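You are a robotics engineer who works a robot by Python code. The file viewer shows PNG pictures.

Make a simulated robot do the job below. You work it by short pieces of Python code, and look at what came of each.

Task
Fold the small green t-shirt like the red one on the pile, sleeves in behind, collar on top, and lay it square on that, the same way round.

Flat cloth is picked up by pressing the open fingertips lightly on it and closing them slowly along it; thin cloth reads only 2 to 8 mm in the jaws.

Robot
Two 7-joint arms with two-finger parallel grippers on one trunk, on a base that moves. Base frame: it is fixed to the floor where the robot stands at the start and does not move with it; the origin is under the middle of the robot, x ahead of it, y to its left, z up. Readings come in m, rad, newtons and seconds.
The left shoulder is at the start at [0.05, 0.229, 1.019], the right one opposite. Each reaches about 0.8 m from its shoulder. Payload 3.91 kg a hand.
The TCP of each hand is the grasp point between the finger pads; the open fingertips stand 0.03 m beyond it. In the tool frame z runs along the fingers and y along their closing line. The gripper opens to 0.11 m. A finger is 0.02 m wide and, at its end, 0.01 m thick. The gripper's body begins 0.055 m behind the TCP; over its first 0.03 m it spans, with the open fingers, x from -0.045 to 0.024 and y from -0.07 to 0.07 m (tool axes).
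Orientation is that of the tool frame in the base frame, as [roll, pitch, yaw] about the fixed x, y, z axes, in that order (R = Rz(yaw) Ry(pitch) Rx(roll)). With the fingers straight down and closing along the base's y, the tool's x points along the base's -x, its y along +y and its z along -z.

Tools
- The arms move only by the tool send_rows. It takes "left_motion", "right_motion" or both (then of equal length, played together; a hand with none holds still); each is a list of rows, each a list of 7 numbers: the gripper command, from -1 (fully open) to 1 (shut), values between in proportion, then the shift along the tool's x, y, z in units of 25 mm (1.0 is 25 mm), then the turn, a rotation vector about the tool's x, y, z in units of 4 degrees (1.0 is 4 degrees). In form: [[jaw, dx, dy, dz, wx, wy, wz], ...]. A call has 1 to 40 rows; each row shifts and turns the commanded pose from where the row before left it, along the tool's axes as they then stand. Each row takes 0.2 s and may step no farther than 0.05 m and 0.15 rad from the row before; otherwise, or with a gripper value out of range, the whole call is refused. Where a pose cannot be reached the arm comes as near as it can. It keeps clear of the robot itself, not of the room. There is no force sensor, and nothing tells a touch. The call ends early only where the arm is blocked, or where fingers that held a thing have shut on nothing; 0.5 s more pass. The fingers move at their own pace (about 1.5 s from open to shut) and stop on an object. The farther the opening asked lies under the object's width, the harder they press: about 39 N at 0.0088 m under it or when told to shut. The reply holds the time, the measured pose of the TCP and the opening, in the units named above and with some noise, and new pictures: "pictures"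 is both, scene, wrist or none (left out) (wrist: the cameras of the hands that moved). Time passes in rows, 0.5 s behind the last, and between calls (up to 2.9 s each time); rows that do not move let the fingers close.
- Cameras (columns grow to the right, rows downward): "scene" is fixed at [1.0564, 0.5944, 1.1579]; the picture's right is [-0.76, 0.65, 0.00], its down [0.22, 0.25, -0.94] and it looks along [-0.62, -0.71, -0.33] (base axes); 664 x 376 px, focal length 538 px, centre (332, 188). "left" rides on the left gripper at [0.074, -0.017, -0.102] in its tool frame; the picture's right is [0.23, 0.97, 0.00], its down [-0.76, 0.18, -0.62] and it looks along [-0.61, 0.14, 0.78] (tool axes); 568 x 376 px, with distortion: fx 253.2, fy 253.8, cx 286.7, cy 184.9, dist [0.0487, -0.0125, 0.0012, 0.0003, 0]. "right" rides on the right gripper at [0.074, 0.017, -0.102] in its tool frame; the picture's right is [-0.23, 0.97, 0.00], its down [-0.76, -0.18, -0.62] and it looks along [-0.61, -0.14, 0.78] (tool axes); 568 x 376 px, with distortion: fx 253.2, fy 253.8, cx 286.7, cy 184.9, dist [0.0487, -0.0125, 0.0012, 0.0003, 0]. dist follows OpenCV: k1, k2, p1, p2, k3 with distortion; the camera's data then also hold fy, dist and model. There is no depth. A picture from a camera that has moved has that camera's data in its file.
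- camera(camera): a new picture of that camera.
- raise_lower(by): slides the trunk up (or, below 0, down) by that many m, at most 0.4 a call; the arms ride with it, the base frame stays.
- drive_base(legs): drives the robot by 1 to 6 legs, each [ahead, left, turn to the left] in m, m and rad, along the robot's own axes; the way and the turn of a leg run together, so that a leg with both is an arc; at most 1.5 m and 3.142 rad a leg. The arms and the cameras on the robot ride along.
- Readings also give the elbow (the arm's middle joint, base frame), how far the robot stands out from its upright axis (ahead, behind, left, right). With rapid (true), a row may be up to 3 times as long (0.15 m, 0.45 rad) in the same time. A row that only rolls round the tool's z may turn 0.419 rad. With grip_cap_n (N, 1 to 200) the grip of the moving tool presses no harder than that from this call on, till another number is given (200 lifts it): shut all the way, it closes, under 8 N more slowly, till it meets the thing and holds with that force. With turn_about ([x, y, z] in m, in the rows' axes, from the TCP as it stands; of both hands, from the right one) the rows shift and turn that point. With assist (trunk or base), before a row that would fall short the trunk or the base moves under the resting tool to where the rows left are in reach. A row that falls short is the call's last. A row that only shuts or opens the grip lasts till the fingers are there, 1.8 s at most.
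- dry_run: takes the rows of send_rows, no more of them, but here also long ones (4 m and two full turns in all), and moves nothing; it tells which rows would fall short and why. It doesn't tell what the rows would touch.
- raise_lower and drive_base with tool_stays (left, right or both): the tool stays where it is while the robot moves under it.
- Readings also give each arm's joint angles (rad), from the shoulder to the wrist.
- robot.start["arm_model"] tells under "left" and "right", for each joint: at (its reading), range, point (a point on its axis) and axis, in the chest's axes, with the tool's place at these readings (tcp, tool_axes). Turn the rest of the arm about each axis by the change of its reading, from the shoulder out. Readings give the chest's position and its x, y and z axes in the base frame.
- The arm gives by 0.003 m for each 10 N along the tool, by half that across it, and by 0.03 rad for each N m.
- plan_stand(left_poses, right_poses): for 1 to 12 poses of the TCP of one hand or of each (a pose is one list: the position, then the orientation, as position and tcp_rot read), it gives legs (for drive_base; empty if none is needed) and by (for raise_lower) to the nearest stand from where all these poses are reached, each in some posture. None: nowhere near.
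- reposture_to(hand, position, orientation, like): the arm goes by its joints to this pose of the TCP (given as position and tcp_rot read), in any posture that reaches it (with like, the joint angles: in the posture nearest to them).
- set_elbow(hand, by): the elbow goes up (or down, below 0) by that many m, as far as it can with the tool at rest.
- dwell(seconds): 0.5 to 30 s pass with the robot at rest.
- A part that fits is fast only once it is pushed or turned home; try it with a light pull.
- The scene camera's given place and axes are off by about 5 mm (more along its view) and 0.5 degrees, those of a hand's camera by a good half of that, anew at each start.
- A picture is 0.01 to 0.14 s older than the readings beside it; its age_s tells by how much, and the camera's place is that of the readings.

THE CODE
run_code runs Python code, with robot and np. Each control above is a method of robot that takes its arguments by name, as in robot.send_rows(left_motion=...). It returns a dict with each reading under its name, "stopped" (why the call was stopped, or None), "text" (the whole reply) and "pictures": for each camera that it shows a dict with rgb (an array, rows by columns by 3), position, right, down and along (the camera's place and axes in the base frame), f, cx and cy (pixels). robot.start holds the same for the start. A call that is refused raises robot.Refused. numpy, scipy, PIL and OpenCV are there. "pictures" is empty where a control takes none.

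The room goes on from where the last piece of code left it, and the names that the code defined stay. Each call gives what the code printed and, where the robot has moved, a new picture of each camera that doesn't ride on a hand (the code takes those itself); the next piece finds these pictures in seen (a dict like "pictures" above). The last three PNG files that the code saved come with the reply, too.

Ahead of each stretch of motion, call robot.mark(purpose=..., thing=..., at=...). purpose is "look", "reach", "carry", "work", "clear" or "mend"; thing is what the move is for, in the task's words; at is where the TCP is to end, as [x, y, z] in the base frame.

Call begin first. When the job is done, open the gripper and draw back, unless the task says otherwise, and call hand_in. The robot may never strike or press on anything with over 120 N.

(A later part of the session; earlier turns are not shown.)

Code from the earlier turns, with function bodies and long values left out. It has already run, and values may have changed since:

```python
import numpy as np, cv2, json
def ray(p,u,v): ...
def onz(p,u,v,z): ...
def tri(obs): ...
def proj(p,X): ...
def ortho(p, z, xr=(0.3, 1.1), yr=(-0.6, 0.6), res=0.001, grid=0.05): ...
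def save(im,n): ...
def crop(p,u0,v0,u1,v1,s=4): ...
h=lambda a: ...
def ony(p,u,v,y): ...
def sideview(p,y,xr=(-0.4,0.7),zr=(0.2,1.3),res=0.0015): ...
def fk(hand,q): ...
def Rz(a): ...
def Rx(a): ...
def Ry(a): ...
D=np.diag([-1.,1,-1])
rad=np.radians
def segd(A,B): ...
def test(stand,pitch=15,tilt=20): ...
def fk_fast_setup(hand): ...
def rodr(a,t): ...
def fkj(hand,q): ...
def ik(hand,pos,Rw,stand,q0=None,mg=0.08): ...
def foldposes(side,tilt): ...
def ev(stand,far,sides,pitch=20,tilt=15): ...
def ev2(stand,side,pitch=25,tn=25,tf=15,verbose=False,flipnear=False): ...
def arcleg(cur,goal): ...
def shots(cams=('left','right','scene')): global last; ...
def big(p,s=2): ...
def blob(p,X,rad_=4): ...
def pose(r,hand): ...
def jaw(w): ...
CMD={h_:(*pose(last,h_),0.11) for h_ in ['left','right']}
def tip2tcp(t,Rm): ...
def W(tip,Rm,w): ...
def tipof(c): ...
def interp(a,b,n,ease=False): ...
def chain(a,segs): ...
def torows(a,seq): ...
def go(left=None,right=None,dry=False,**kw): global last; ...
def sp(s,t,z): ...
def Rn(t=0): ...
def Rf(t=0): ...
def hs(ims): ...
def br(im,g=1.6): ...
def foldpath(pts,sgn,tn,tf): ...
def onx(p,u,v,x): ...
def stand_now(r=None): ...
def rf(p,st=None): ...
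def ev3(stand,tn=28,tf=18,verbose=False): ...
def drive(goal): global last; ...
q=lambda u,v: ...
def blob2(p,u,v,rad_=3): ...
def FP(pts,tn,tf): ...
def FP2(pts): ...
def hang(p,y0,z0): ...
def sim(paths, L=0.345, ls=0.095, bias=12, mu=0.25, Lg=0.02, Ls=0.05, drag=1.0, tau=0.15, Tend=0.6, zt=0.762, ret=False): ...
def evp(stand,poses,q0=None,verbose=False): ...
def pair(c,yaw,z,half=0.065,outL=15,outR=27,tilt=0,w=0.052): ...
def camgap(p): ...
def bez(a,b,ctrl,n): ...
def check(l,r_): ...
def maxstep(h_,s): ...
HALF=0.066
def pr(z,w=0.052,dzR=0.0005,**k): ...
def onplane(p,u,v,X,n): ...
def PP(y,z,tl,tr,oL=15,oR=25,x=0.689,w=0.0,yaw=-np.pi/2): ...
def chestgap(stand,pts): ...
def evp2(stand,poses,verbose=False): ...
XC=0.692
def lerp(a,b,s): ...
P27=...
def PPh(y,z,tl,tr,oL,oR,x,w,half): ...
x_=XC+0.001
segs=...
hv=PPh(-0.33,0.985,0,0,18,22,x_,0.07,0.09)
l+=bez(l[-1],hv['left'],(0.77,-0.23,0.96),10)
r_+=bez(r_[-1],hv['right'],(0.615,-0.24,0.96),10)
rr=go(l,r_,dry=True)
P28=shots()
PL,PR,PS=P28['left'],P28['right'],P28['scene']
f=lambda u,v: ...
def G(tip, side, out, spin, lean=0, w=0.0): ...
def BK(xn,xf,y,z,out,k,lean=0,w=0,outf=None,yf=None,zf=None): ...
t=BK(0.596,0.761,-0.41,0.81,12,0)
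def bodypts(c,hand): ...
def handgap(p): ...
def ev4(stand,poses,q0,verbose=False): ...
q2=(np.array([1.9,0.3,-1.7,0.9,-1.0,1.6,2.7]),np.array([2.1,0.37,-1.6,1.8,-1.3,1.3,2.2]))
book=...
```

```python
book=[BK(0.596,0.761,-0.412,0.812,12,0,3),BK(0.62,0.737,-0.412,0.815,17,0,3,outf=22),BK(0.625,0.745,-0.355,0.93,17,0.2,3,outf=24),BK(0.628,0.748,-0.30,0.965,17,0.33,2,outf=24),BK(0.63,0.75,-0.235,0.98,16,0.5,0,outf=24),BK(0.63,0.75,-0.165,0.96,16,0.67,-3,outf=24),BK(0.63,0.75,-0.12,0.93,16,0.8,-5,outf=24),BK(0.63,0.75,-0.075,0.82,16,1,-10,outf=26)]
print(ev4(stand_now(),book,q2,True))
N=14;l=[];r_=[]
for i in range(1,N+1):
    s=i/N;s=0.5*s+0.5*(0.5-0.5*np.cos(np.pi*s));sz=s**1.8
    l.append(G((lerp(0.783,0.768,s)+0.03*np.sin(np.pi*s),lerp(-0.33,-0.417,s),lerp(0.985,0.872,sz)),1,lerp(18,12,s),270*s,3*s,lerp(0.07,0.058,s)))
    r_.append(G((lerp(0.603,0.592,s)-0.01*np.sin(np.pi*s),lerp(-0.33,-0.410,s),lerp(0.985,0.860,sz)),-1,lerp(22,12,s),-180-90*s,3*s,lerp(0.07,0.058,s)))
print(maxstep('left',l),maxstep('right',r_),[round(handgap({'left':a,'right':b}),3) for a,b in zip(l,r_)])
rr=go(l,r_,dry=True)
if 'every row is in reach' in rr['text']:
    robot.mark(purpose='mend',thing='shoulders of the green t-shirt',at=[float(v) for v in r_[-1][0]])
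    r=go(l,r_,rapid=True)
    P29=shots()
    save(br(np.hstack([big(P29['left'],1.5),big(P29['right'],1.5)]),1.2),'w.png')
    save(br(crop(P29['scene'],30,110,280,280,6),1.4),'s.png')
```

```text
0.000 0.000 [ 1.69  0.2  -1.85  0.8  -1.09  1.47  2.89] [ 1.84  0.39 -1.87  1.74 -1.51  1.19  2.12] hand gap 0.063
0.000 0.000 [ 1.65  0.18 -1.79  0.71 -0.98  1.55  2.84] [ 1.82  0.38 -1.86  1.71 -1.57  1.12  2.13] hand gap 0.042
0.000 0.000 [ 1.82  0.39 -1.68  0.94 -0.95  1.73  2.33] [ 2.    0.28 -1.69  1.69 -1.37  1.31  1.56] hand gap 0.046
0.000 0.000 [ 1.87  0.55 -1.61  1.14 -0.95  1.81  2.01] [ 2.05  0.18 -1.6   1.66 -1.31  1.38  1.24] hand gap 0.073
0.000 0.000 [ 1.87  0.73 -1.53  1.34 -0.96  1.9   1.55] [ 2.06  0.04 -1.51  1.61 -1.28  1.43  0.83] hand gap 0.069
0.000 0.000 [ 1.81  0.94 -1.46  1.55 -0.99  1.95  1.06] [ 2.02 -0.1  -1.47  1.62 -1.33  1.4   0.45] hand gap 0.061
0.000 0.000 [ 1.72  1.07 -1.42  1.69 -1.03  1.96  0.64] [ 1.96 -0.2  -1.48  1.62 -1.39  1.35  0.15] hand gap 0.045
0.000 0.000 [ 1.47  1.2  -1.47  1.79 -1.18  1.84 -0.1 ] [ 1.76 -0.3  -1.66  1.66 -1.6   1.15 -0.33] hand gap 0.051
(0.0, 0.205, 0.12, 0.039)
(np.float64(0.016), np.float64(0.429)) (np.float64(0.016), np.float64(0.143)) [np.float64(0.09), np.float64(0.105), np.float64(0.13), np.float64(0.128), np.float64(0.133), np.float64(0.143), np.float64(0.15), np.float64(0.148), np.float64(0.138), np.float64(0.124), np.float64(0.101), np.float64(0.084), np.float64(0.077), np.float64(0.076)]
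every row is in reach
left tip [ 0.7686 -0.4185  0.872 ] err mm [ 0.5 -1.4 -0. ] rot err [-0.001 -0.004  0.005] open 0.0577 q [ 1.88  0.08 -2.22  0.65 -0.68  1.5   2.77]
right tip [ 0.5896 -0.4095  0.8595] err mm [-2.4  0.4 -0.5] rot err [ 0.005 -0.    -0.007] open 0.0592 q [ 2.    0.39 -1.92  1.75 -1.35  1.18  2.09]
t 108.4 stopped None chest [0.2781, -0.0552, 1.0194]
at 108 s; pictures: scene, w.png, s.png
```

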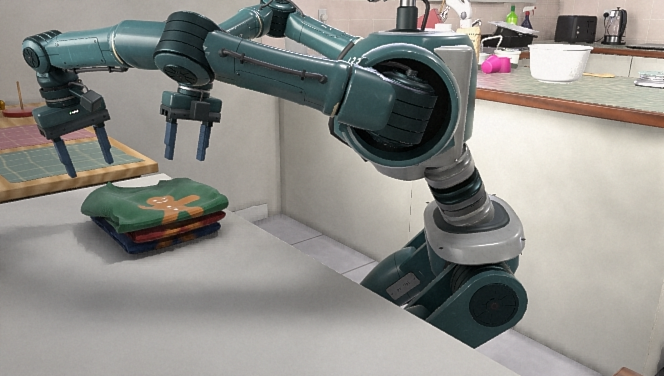

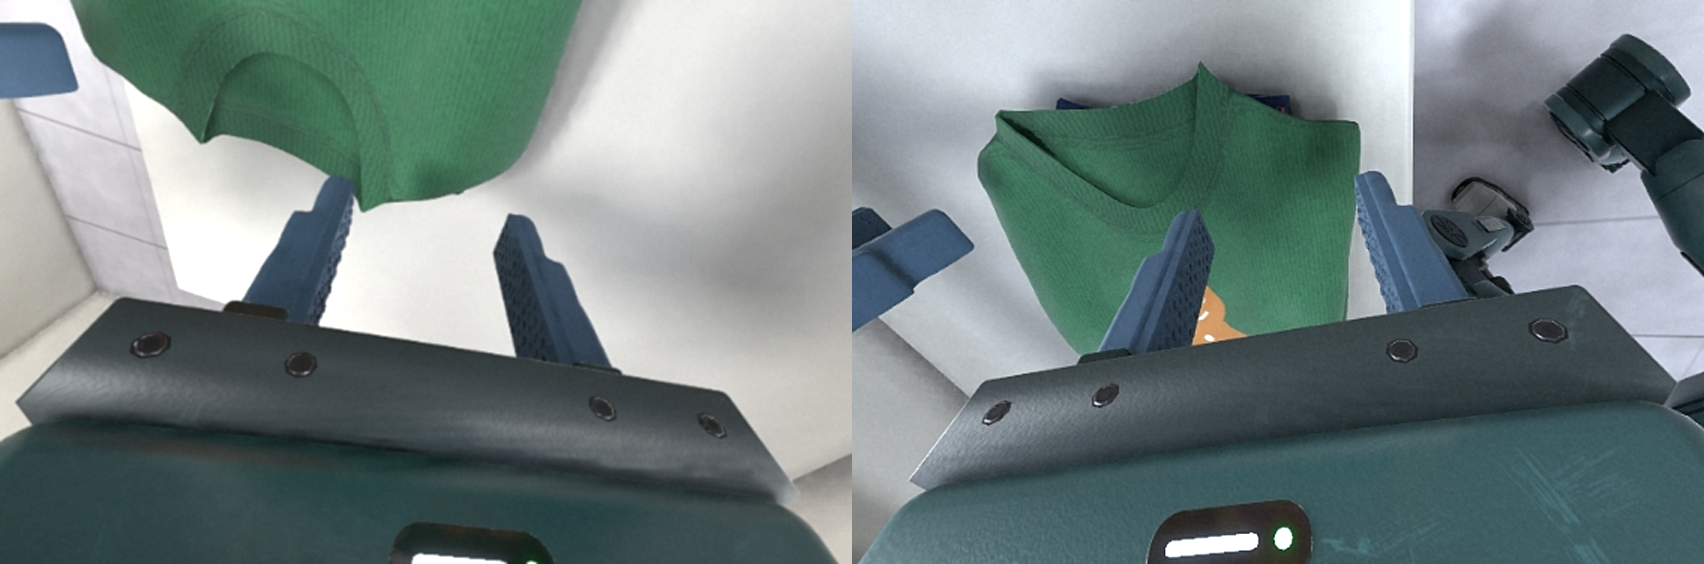

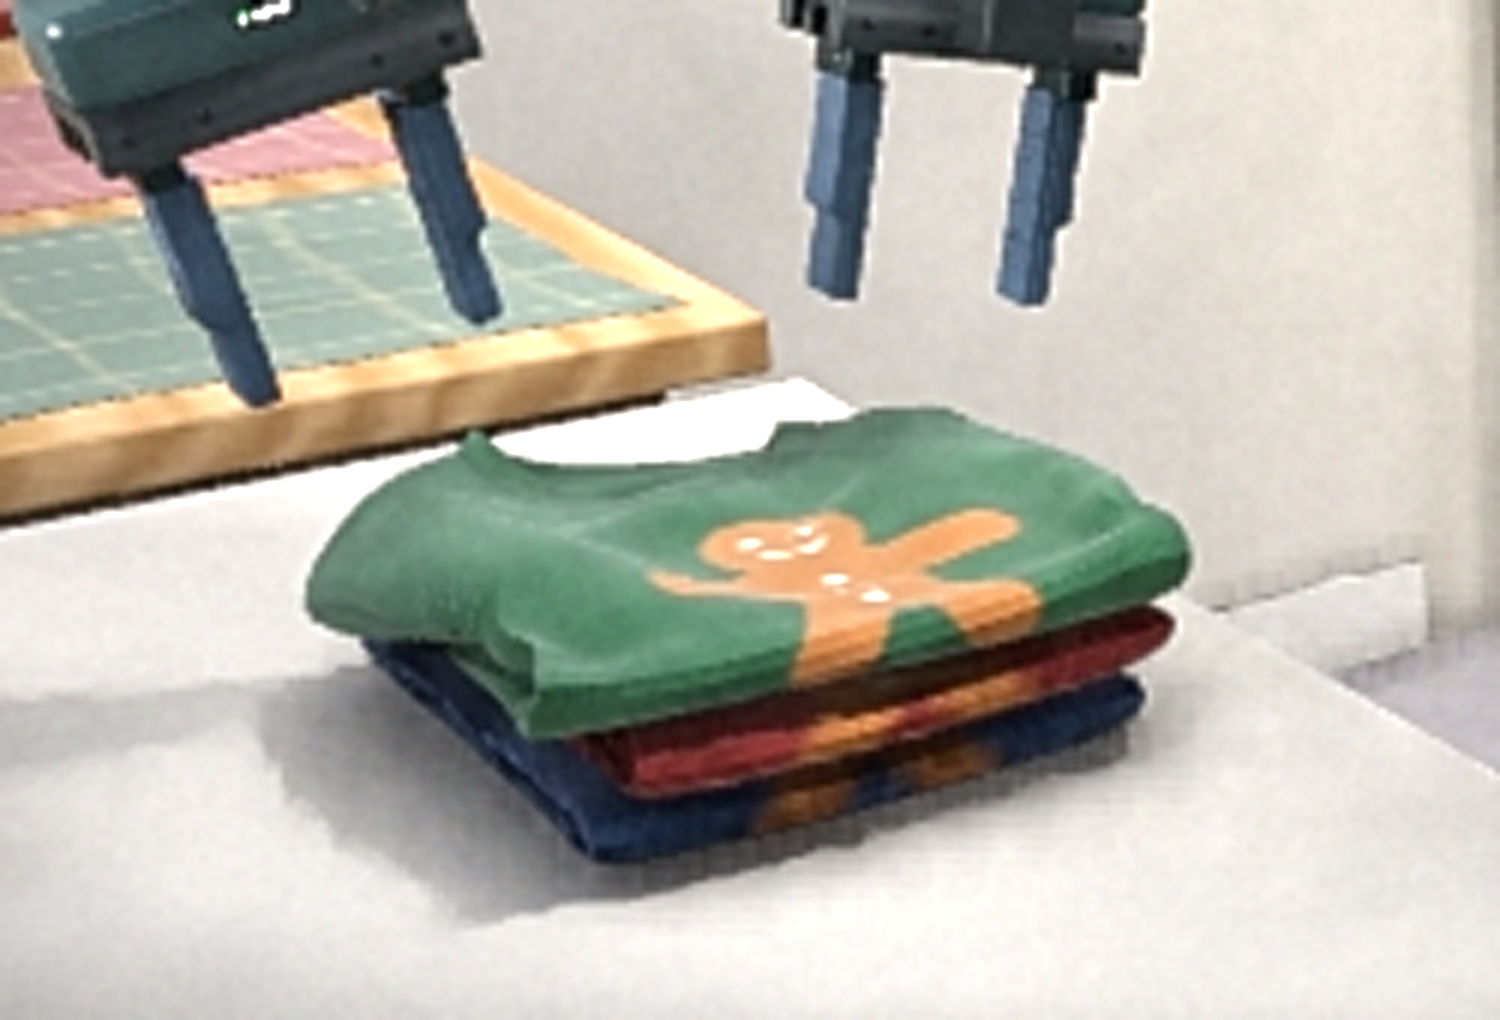

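```python
A,B=P29['left'],P29['right'];print(A['position'],B['position'],PL['position'],PR['position'])
print('near neck',tri([(B,*q(1200,63)),(A,*f(203,142)),(PR,*q(1463,115))]))
print('far neck',tri([(B,*q(1000,110)),(A,*f(364,211)),(PL,*f(255,53))]))
print('front neck low',tri([(B,*q(1140,207)),(A,*f(280,52))]))
print('near corner',tri([(B,*q(1357,122)),(A,*f(103,60))]))
print('bit under far',tri([(A,*f(461,193)),(PL,150+203/5,445/5)]))
def gmask(p):
    c=p['rgb'].astype(float);return ((c[...,1]>1.18*c[...,0])&(c[...,1]>1.05*c[...,2])&(c[...,1]>25))
def edgepts(p,box):
    m=gmask(p).astype(np.uint8);m=cv2.morphologyEx(m,cv2.MORPH_OPEN,np.ones((2,2),np.uint8))
    cs,_=cv2.findContours(m,cv2.RETR_EXTERNAL,cv2.CHAIN_APPROX_NONE);c=np.vstack([k[:,0] for k in cs])
    return c[(c[:,0]>=box[0])&(c[:,0]<=box[2])&(c[:,1]>=box[1])&(c[:,1]<=box[3])]
def match(p1,pts1,p2,pts2):
    R2=[ray(p2,*map(float,u)) for u in pts2];out=[]
    for u in pts1:
        o,d=ray(p1,*map(float,u));best=None
        for o2,d2 in R2:
            n=np.cross(d,d2);e=abs((o2-o)@n)/np.linalg.norm(n)
            t=np.cross(o2-o,d2)@n/(n@n);X=o+t*d
            if 0.78<X[2]<0.86 and (best is None or e<best[0]): best=(e,X)
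        if best: out.append(np.r_[best[1],best[0]])
    return np.round(out,3)
e1=edgepts(B,(235,40,338,84));e1=e1[np.argsort(e1[:,0])][::10]
print(match(B,e1,A,edgepts(A,(55,20,134,95))))
print(match(B,e1,PR,edgepts(PR,(380,77,410,135))))
e2=edgepts(A,(246,60,372,142));e2=e2[np.argsort(e2[:,0]-0.3*e2[:,1])][::12]
print(match(A,e2,PS,edgepts(PS,(78,180,108,218))))
print(match(A,e2,B,edgepts(B,(80,72,100,130))))
save(br(hs([ortho(A,0.825,xr=(0.55,0.83),yr=(-0.48,-0.34),res=0.0003,grid=0.01),ortho(B,0.815,xr=(0.55,0.83),yr=(-0.48,-0.34),res=0.0003,grid=0.01),ortho(PL,0.825,xr=(0.55,0.83),yr=(-0.48,-0.34),res=0.0003,grid=0.01),ortho(PR,0.815,xr=(0.55,0.83),yr=(-0.48,-0.34),res=0.0003,grid=0.01)]),1.3),'o.png')
```

```text
[ 0.7789 -0.3376  1.0019] [ 0.5449 -0.4769  0.9891] [ 0.754  -0.3477  1.1343] [ 0.6196 -0.3481  1.1358]
near neck (array([ 0.62672949, -0.46003487,  0.80867972]), array([0.0029, 0.0043, 0.0019]))
far neck (array([ 0.73000887, -0.45960896,  0.82147158]), array([0.0047, 0.0019, 0.0038]))
front neck low (array([ 0.68208392, -0.39810304,  0.81796675]), array([0.0062, 0.0062]))
near corner (array([ 0.56486822, -0.4278832 ,  0.80144149]), array([0.0037, 0.0037]))
bit under far (array([ 0.77782941, -0.43299099,  0.81572587]), array([0.0001, 0.0001]))
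[[ 0.626 -0.461  0.809  0.005]
 [ 0.622 -0.456  0.809  0.   ]
 [ 0.616 -0.45   0.808  0.   ]
 [ 0.611 -0.446  0.807  0.   ]
 [ 0.604 -0.442  0.807  0.   ]
 [ 0.597 -0.438  0.81   0.   ]
 [ 0.591 -0.434  0.81   0.   ]
 [ 0.585 -0.431  0.809  0.   ]
 [ 0.578 -0.43   0.809  0.   ]
 [ 0.571 -0.428  0.807  0.   ]
 [ 0.565 -0.425  0.803  0.   ]]
[[ 0.627 -0.461  0.806  0.   ]
 [ 0.622 -0.456  0.807  0.001]
 [ 0.617 -0.45   0.806  0.001]
 [ 0.61  -0.446  0.808  0.   ]
 [ 0.604 -0.442  0.809  0.   ]
 [ 0.598 -0.438  0.809  0.   ]
 [ 0.591 -0.434  0.81   0.001]
 [ 0.584 -0.432  0.811  0.   ]
 [ 0.578 -0.429  0.808  0.   ]
 [ 0.572 -0.427  0.802  0.   ]
 [ 0.566 -0.424  0.8    0.007]]
[[ 0.729 -0.463  0.813  0.004]
 [ 0.738 -0.455  0.812  0.001]
 [ 0.748 -0.451  0.811  0.   ]
 [ 0.758 -0.448  0.808  0.   ]
 [ 0.767 -0.443  0.807  0.   ]
 [ 0.777 -0.44   0.804  0.001]
 [ 0.785 -0.436  0.795  0.001]
 [ 0.794 -0.433  0.784  0.   ]
 [ 0.8   -0.419  0.794  0.003]
 [ 0.803 -0.406  0.798  0.003]
 [ 0.803 -0.395  0.801  0.   ]
 [ 0.804 -0.389  0.792  0.   ]
 [ 0.801 -0.376  0.816  0.   ]]
[[ 0.738 -0.44   0.848  0.   ]
 [ 0.745 -0.436  0.843  0.   ]
 [ 0.752 -0.435  0.837  0.   ]
 [ 0.76  -0.435  0.831  0.   ]
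 [ 0.768 -0.433  0.825  0.   ]
 [ 0.777 -0.432  0.819  0.   ]
 [ 0.785 -0.427  0.814  0.   ]
 [ 0.792 -0.421  0.81   0.   ]
 [ 0.799 -0.415  0.803  0.003]
 [ 0.803 -0.407  0.795  0.011]
 [ 0.805 -0.399  0.79   0.019]
 [ 0.805 -0.391  0.786  0.027]
 [ 0.806 -0.382  0.783  0.035]]
at 108 s; pictures: o.png
```

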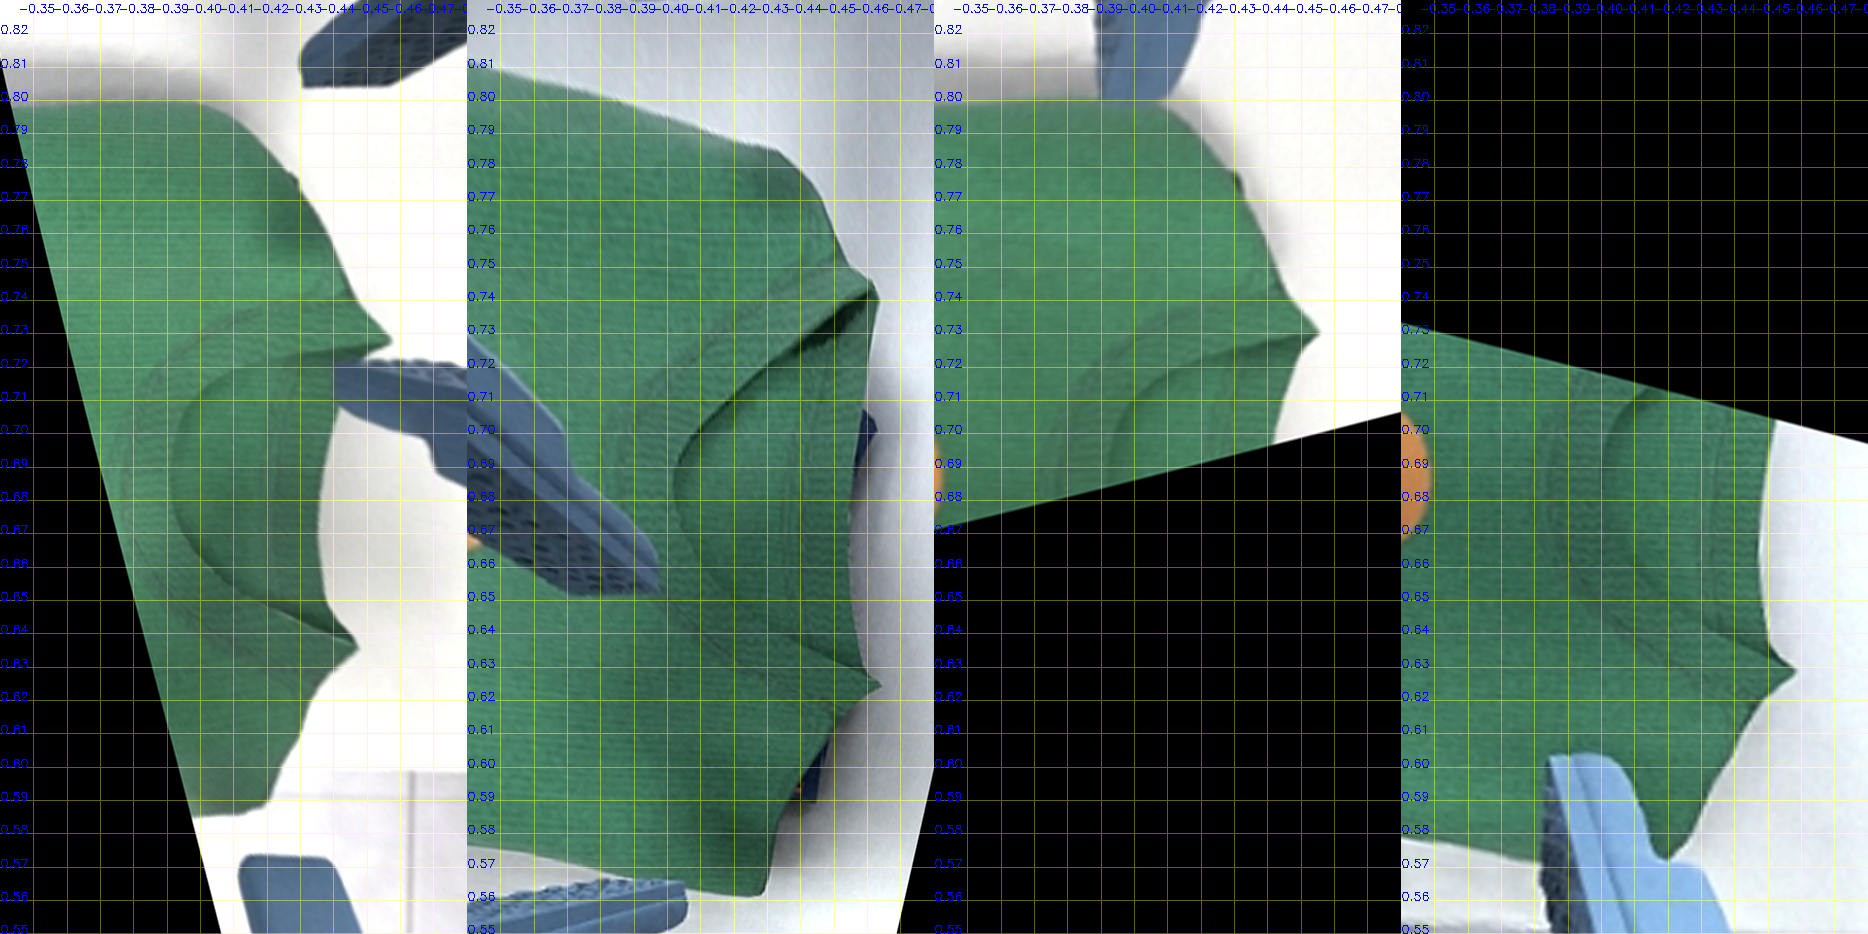

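```python
P30=shots()
print({k:(np.round(tipof(CMD[k]),4) if False else np.round(CMD[k][0],4),CMD[k][2]) for k in CMD})
from PIL import Image
Image.fromarray(P30['scene']['rgb']).resize((1328,752),Image.LANCZOS).save('s.png')
Image.fromarray(P30['left']['rgb']).resize((1136,752),Image.LANCZOS).save('l.png')
Image.fromarray(P30['right']['rgb']).resize((1136,752),Image.LANCZOS).save('r.png')
```

```text
{'left': (array([ 0.7742, -0.4155,  0.9013]), np.float64(0.058)), 'right': (array([ 0.5858, -0.4085,  0.8893]), np.float64(0.058))}
at 108 s; pictures: s.png, l.png, r.png
```

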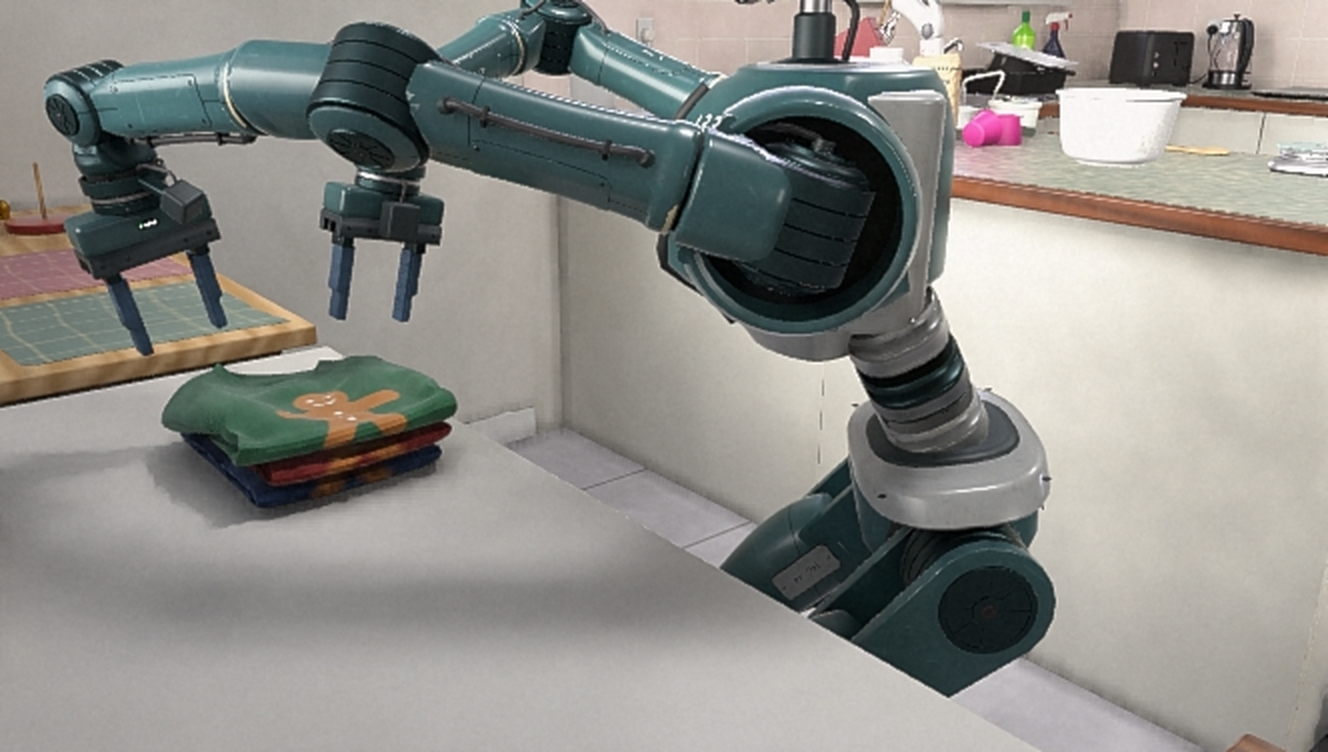

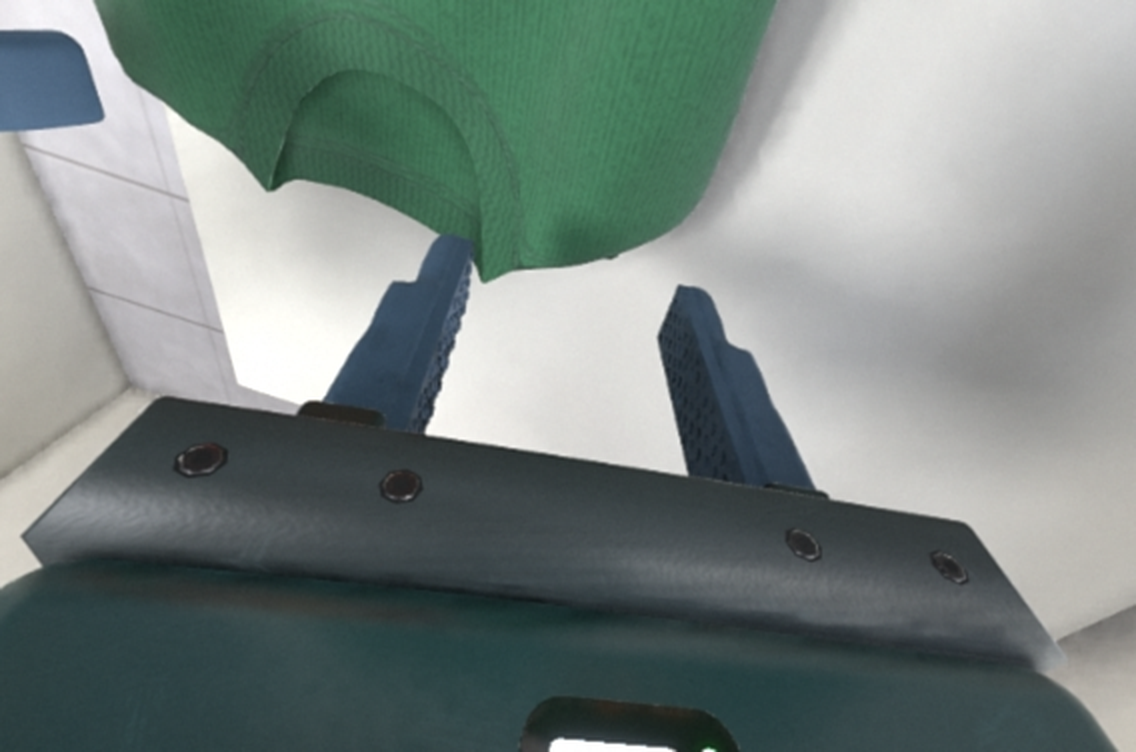

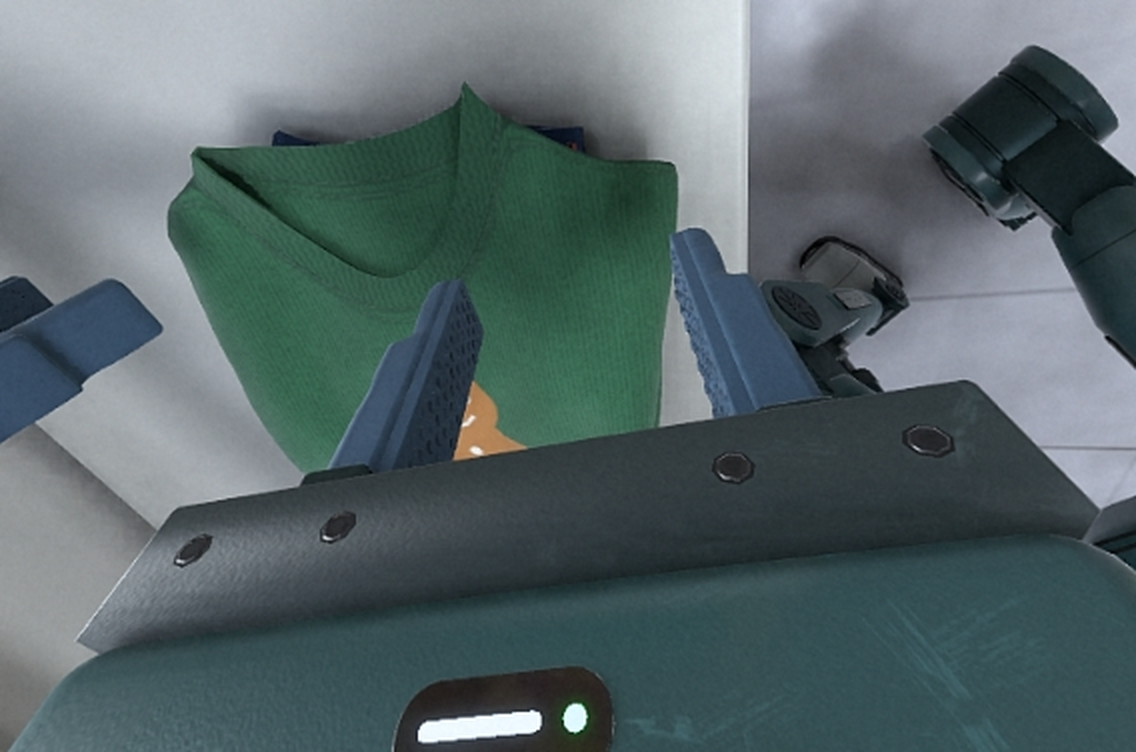

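```python
import inspect
L0=G((0.768,-0.417,0.872),1,12,270,3,0.058); R0=G((0.592,-0.410,0.860),-1,12,-270,3,0.058)
L1=G((0.763,-0.414,0.818),1,10,270,3,0.055); R1=G((0.599,-0.410,0.807),-1,8,-270,3,0.050)
print(L0); print(handgap({'left':L1,'right':R1}))
l=interp(L0,L1,5,True); r=interp(R0,R1,5,True)
print(go(l,r,dry=True)['text'][:300])
```

```text
(array([ 0.77423735, -0.41546423,  0.90130421]), array([[ 2.17192398e-16,  9.78147601e-01, -2.07911691e-01],
       [ 9.98629535e-01, -1.08812572e-02, -5.11922900e-02],
       [-5.23359562e-02, -2.07626755e-01, -9.76807083e-01]]), 0.058)
0.05425851042347479
every row is in reach
every row is in reach
at 108 s; pictures: scene
```

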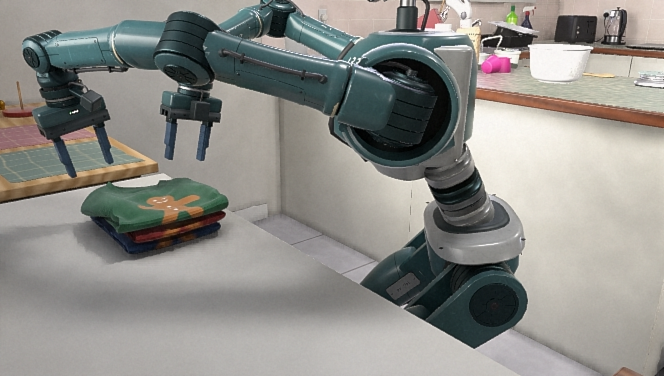

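```python
assert np.allclose(CMD['left'][0],L0[0],atol=1e-4) and np.allclose(CMD['right'][0],R0[0],atol=1e-4)
robot.mark(purpose='mend',thing='green t-shirt',at=[float(v) for v in L1[0]])
go(l,r)
P31=shots()
Image.fromarray(P31['scene']['rgb'][100:290,40:280]).resize((1200,950),Image.LANCZOS).save('s.png')
Image.fromarray(P31['left']['rgb']).resize((1136,752),Image.LANCZOS).save('l.png')
Image.fromarray(P31['right']['rgb']).resize((1136,752),Image.LANCZOS).save('r.png')
```

```text
left tip [ 0.7632 -0.416   0.8184] err mm [ 0.1 -1.8  0.4] rot err [-0.004 -0.002  0.003] open 0.0549 q [ 1.84  0.12 -2.24  0.8  -0.73  1.34  2.82]
right tip [ 0.5971 -0.4092  0.8071] err mm [-1.9  0.6  0.1] rot err [ 0.005 -0.002 -0.003] open 0.0483 q [ 1.92  0.31 -1.99  1.67 -1.37  1.14  2.07]
t 110.8 stopped None chest [0.2777, -0.0552, 1.0188]
at 111 s; pictures: scene, s.png, l.png, r.png
```

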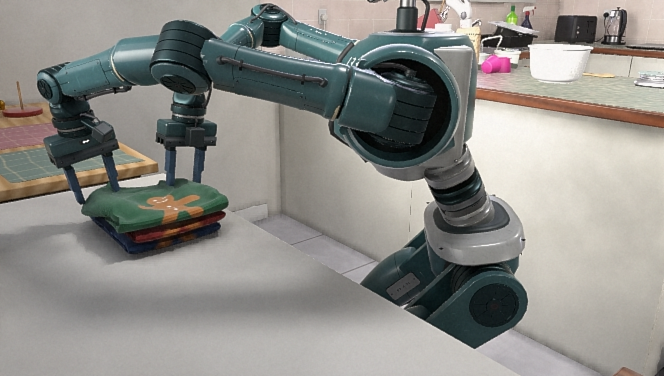

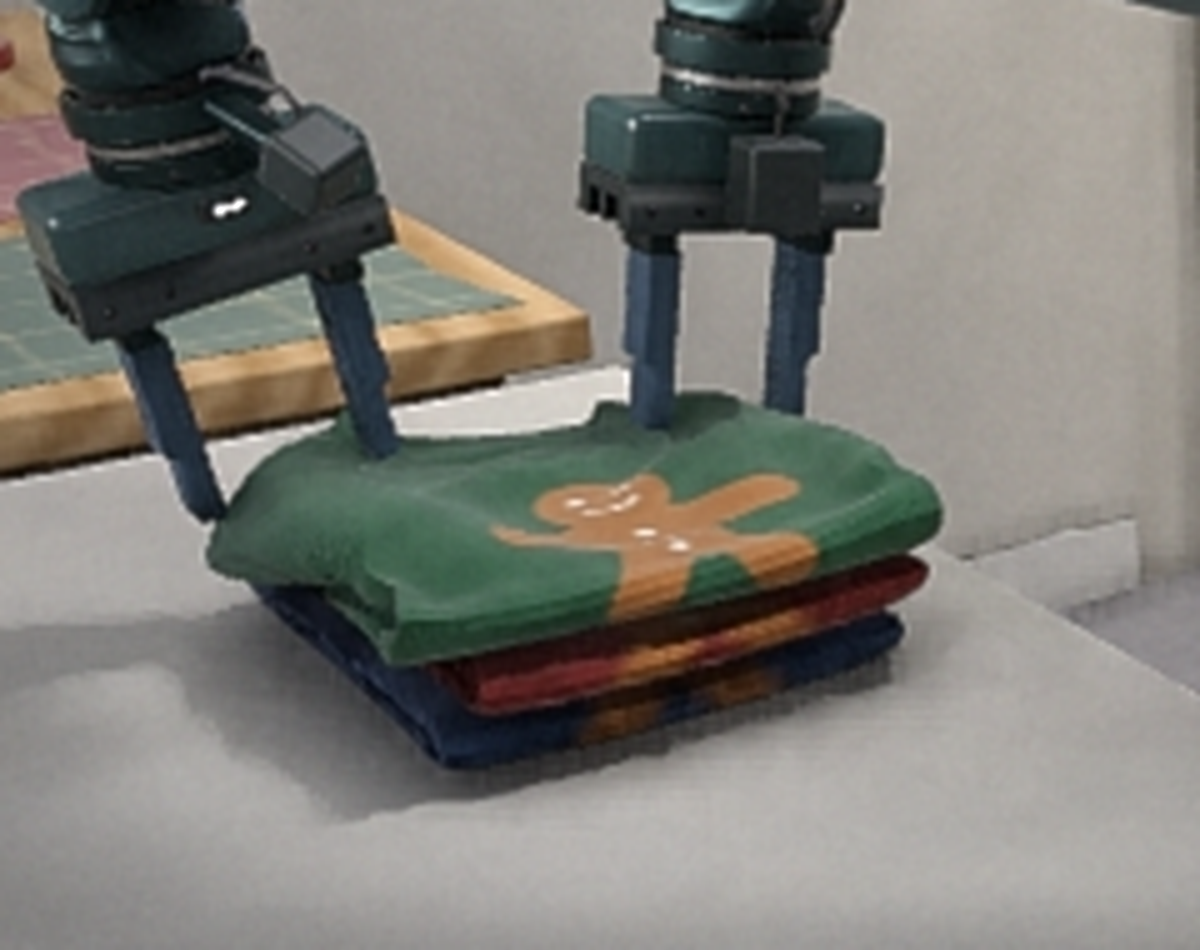

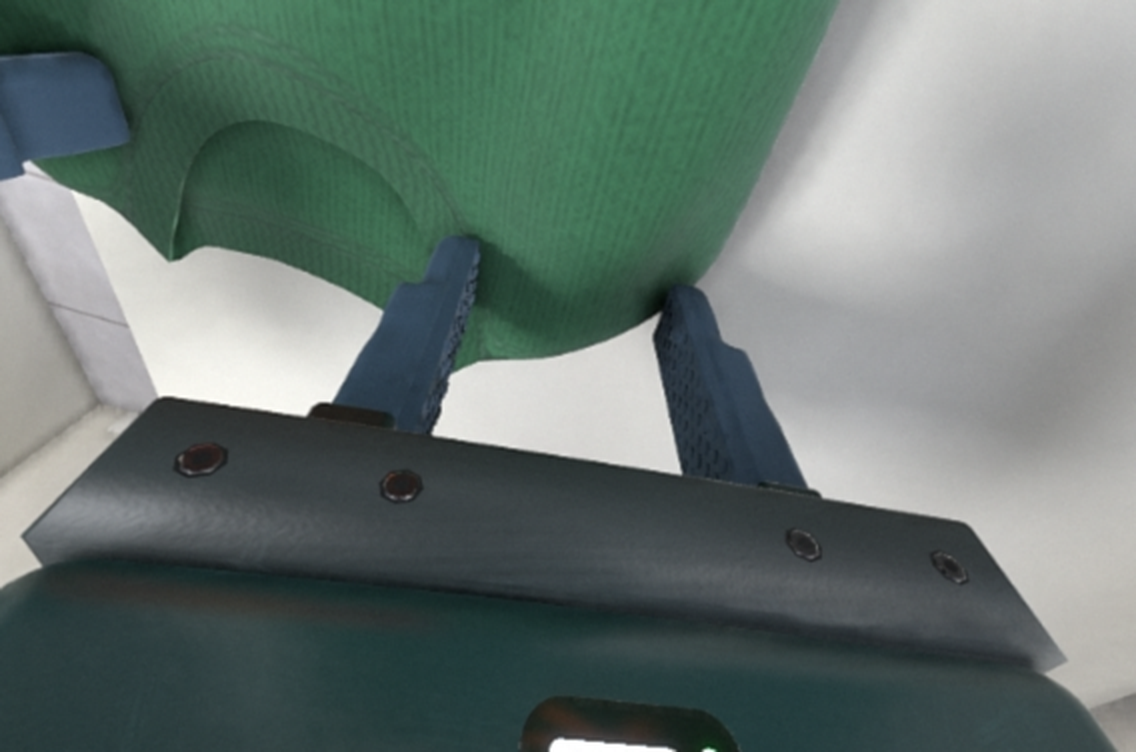

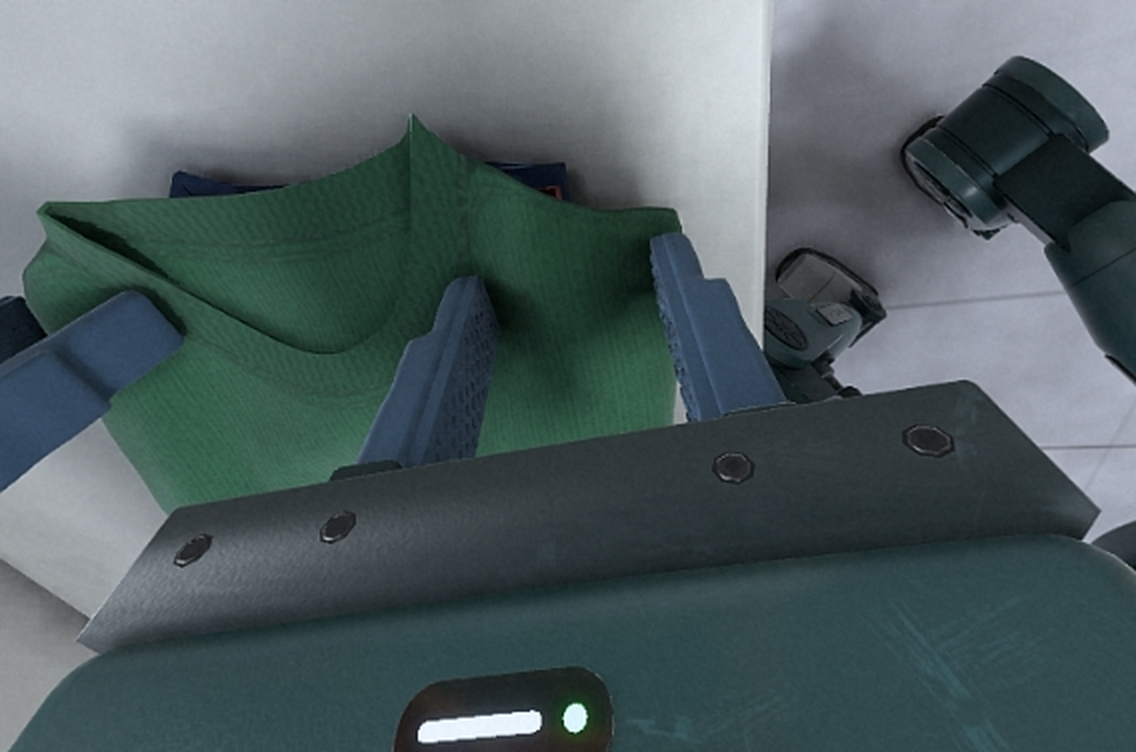

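```python
L2=G((0.750,-0.412,0.8165),1,14,270,3,0.028); R2=G((0.610,-0.410,0.808),-1,11,-270,3,0.027)
L3=G((0.740,-0.412,0.816),1,20,270,3,0.0); R3=G((0.621,-0.410,0.8085),-1,15,-270,3,0.0)
print(handgap({'left':L2,'right':R2}),handgap({'left':L3,'right':R3}))
robot.mark(purpose='mend',thing='green t-shirt',at=[float(v) for v in L3[0]])
go(interp(L1,L2,5),interp(R1,R2,5))
def view(P,box=(40,100,280,290)):
    Image.fromarray(P['scene']['rgb'][box[1]:box[3],box[0]:box[2]]).resize((1200,int(1200*(box[3]-box[1])/(box[2]-box[0]))),Image.LANCZOS).save('s.png')
    Image.fromarray(P['left']['rgb']).resize((1136,752),Image.LANCZOS).save('l.png')
    Image.fromarray(P['right']['rgb']).resize((1136,752),Image.LANCZOS).save('r.png')
P32=shots();view(P32)
```

```text
0.041863120939779716 0.03853691569963339
left tip [ 0.7499 -0.4139  0.8166] err mm [-0.3 -1.9  0.1] rot err [ 0.002 -0.006  0.006] open 0.028 q [ 1.83  0.13 -2.22  0.8  -0.7   1.37  2.81]
right tip [ 0.6075 -0.4091  0.8079] err mm [-2.5  0.7 -0.1] rot err [ 0.009  0.001 -0.005] open 0.0266 q [ 1.92  0.31 -1.99  1.67 -1.4   1.1   2.08]
t 112.4 stopped None chest [0.2776, -0.0552, 1.0188]
at 112 s; pictures: scene, s.png, l.png, r.png
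```

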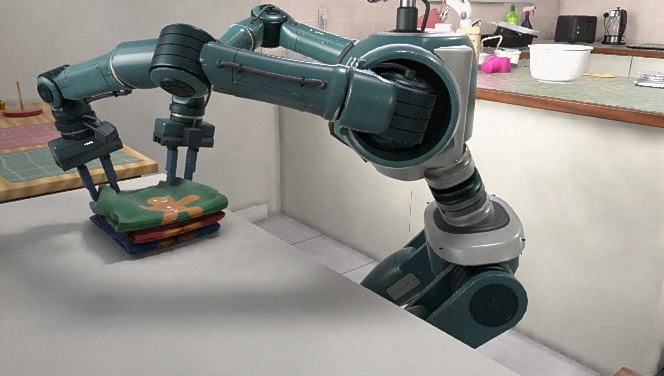

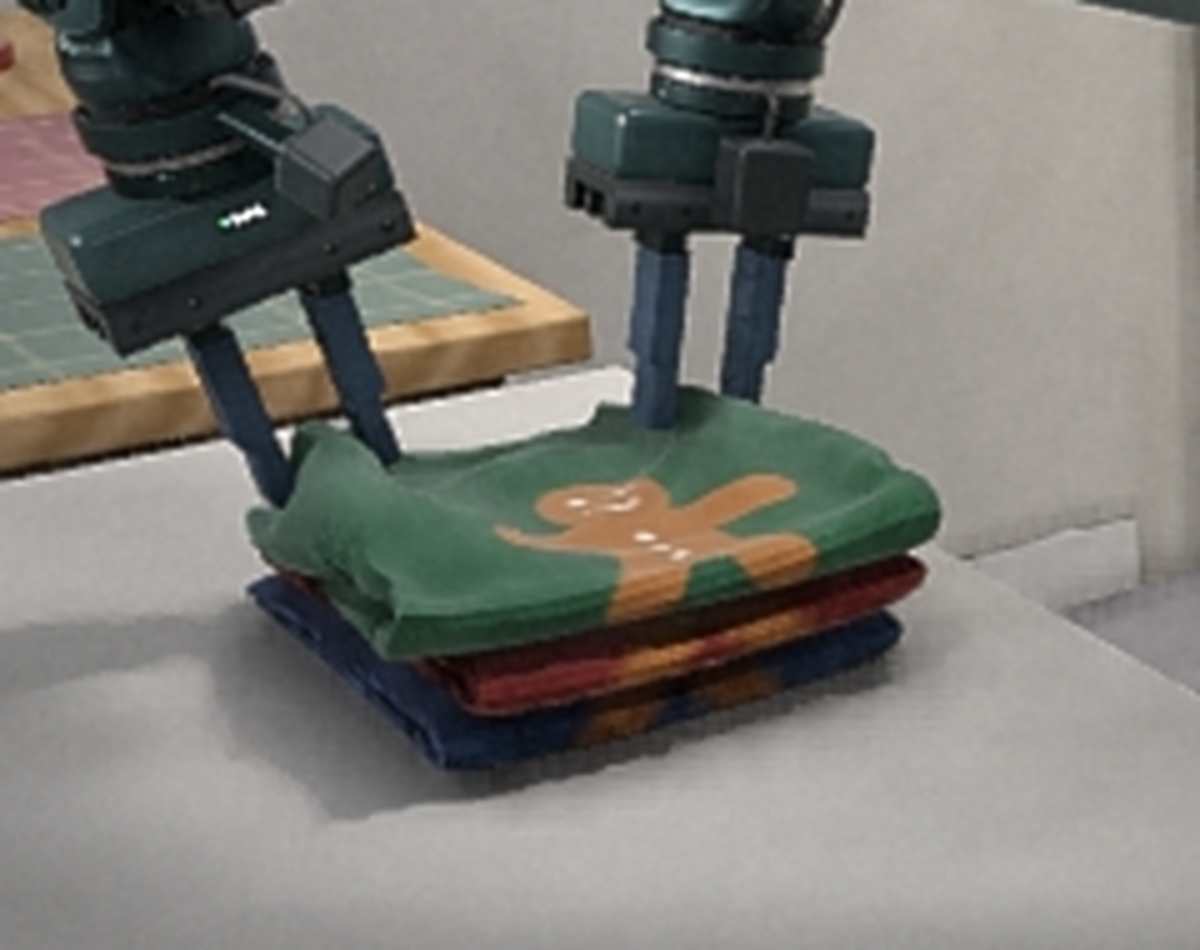

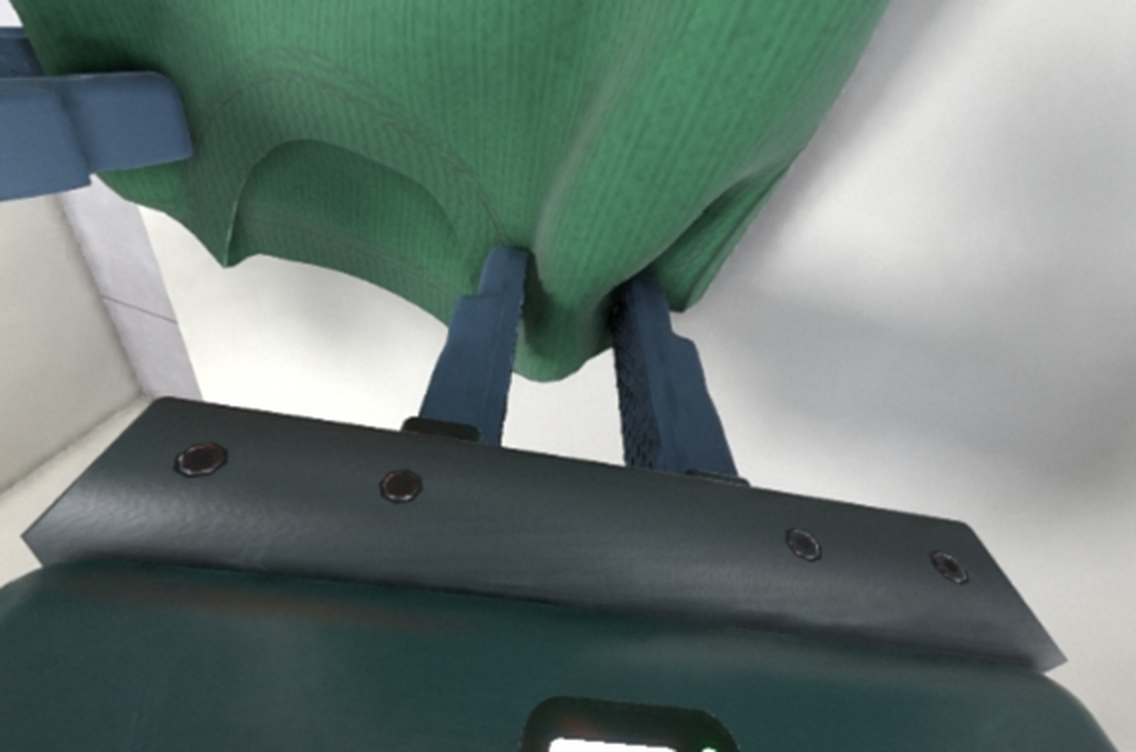

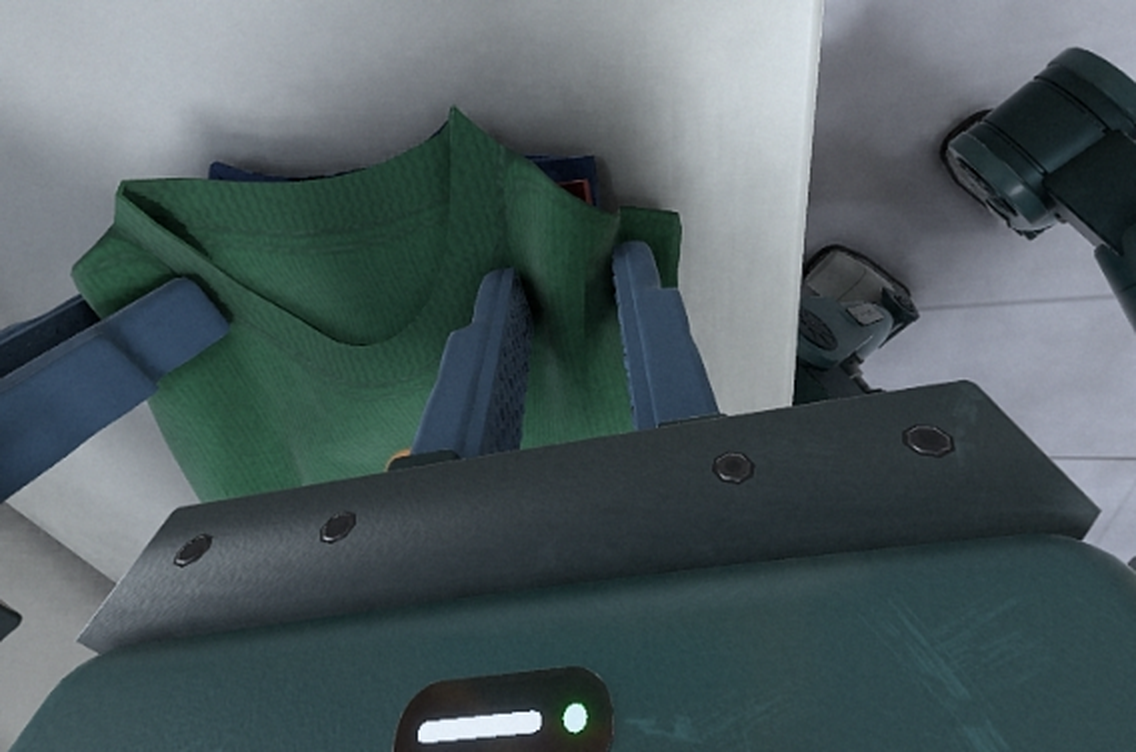

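```python
go(interp(L2,L3,5)+[L3],interp(R2,R3,5)+[R3])
P33=shots();view(P33)
```

```text
left tip [ 0.7406 -0.4141  0.8166] err mm [ 0.3 -2.   0.6] rot err [-0.002 -0.007  0.006] open 0.0077 q [ 1.78  0.13 -2.17  0.73 -0.65  1.43  2.77]
right tip [ 0.6177 -0.4096  0.8088] err mm [-3.1  0.2  0.4] rot err [ 0.008  0.005 -0.005] open 0.0095 q [ 1.91  0.32 -1.99  1.69 -1.45  1.04  2.11]
t 113.8 stopped None chest [0.2775, -0.0551, 1.0188]
at 114 s; pictures: scene, s.png, l.png, r.png
```

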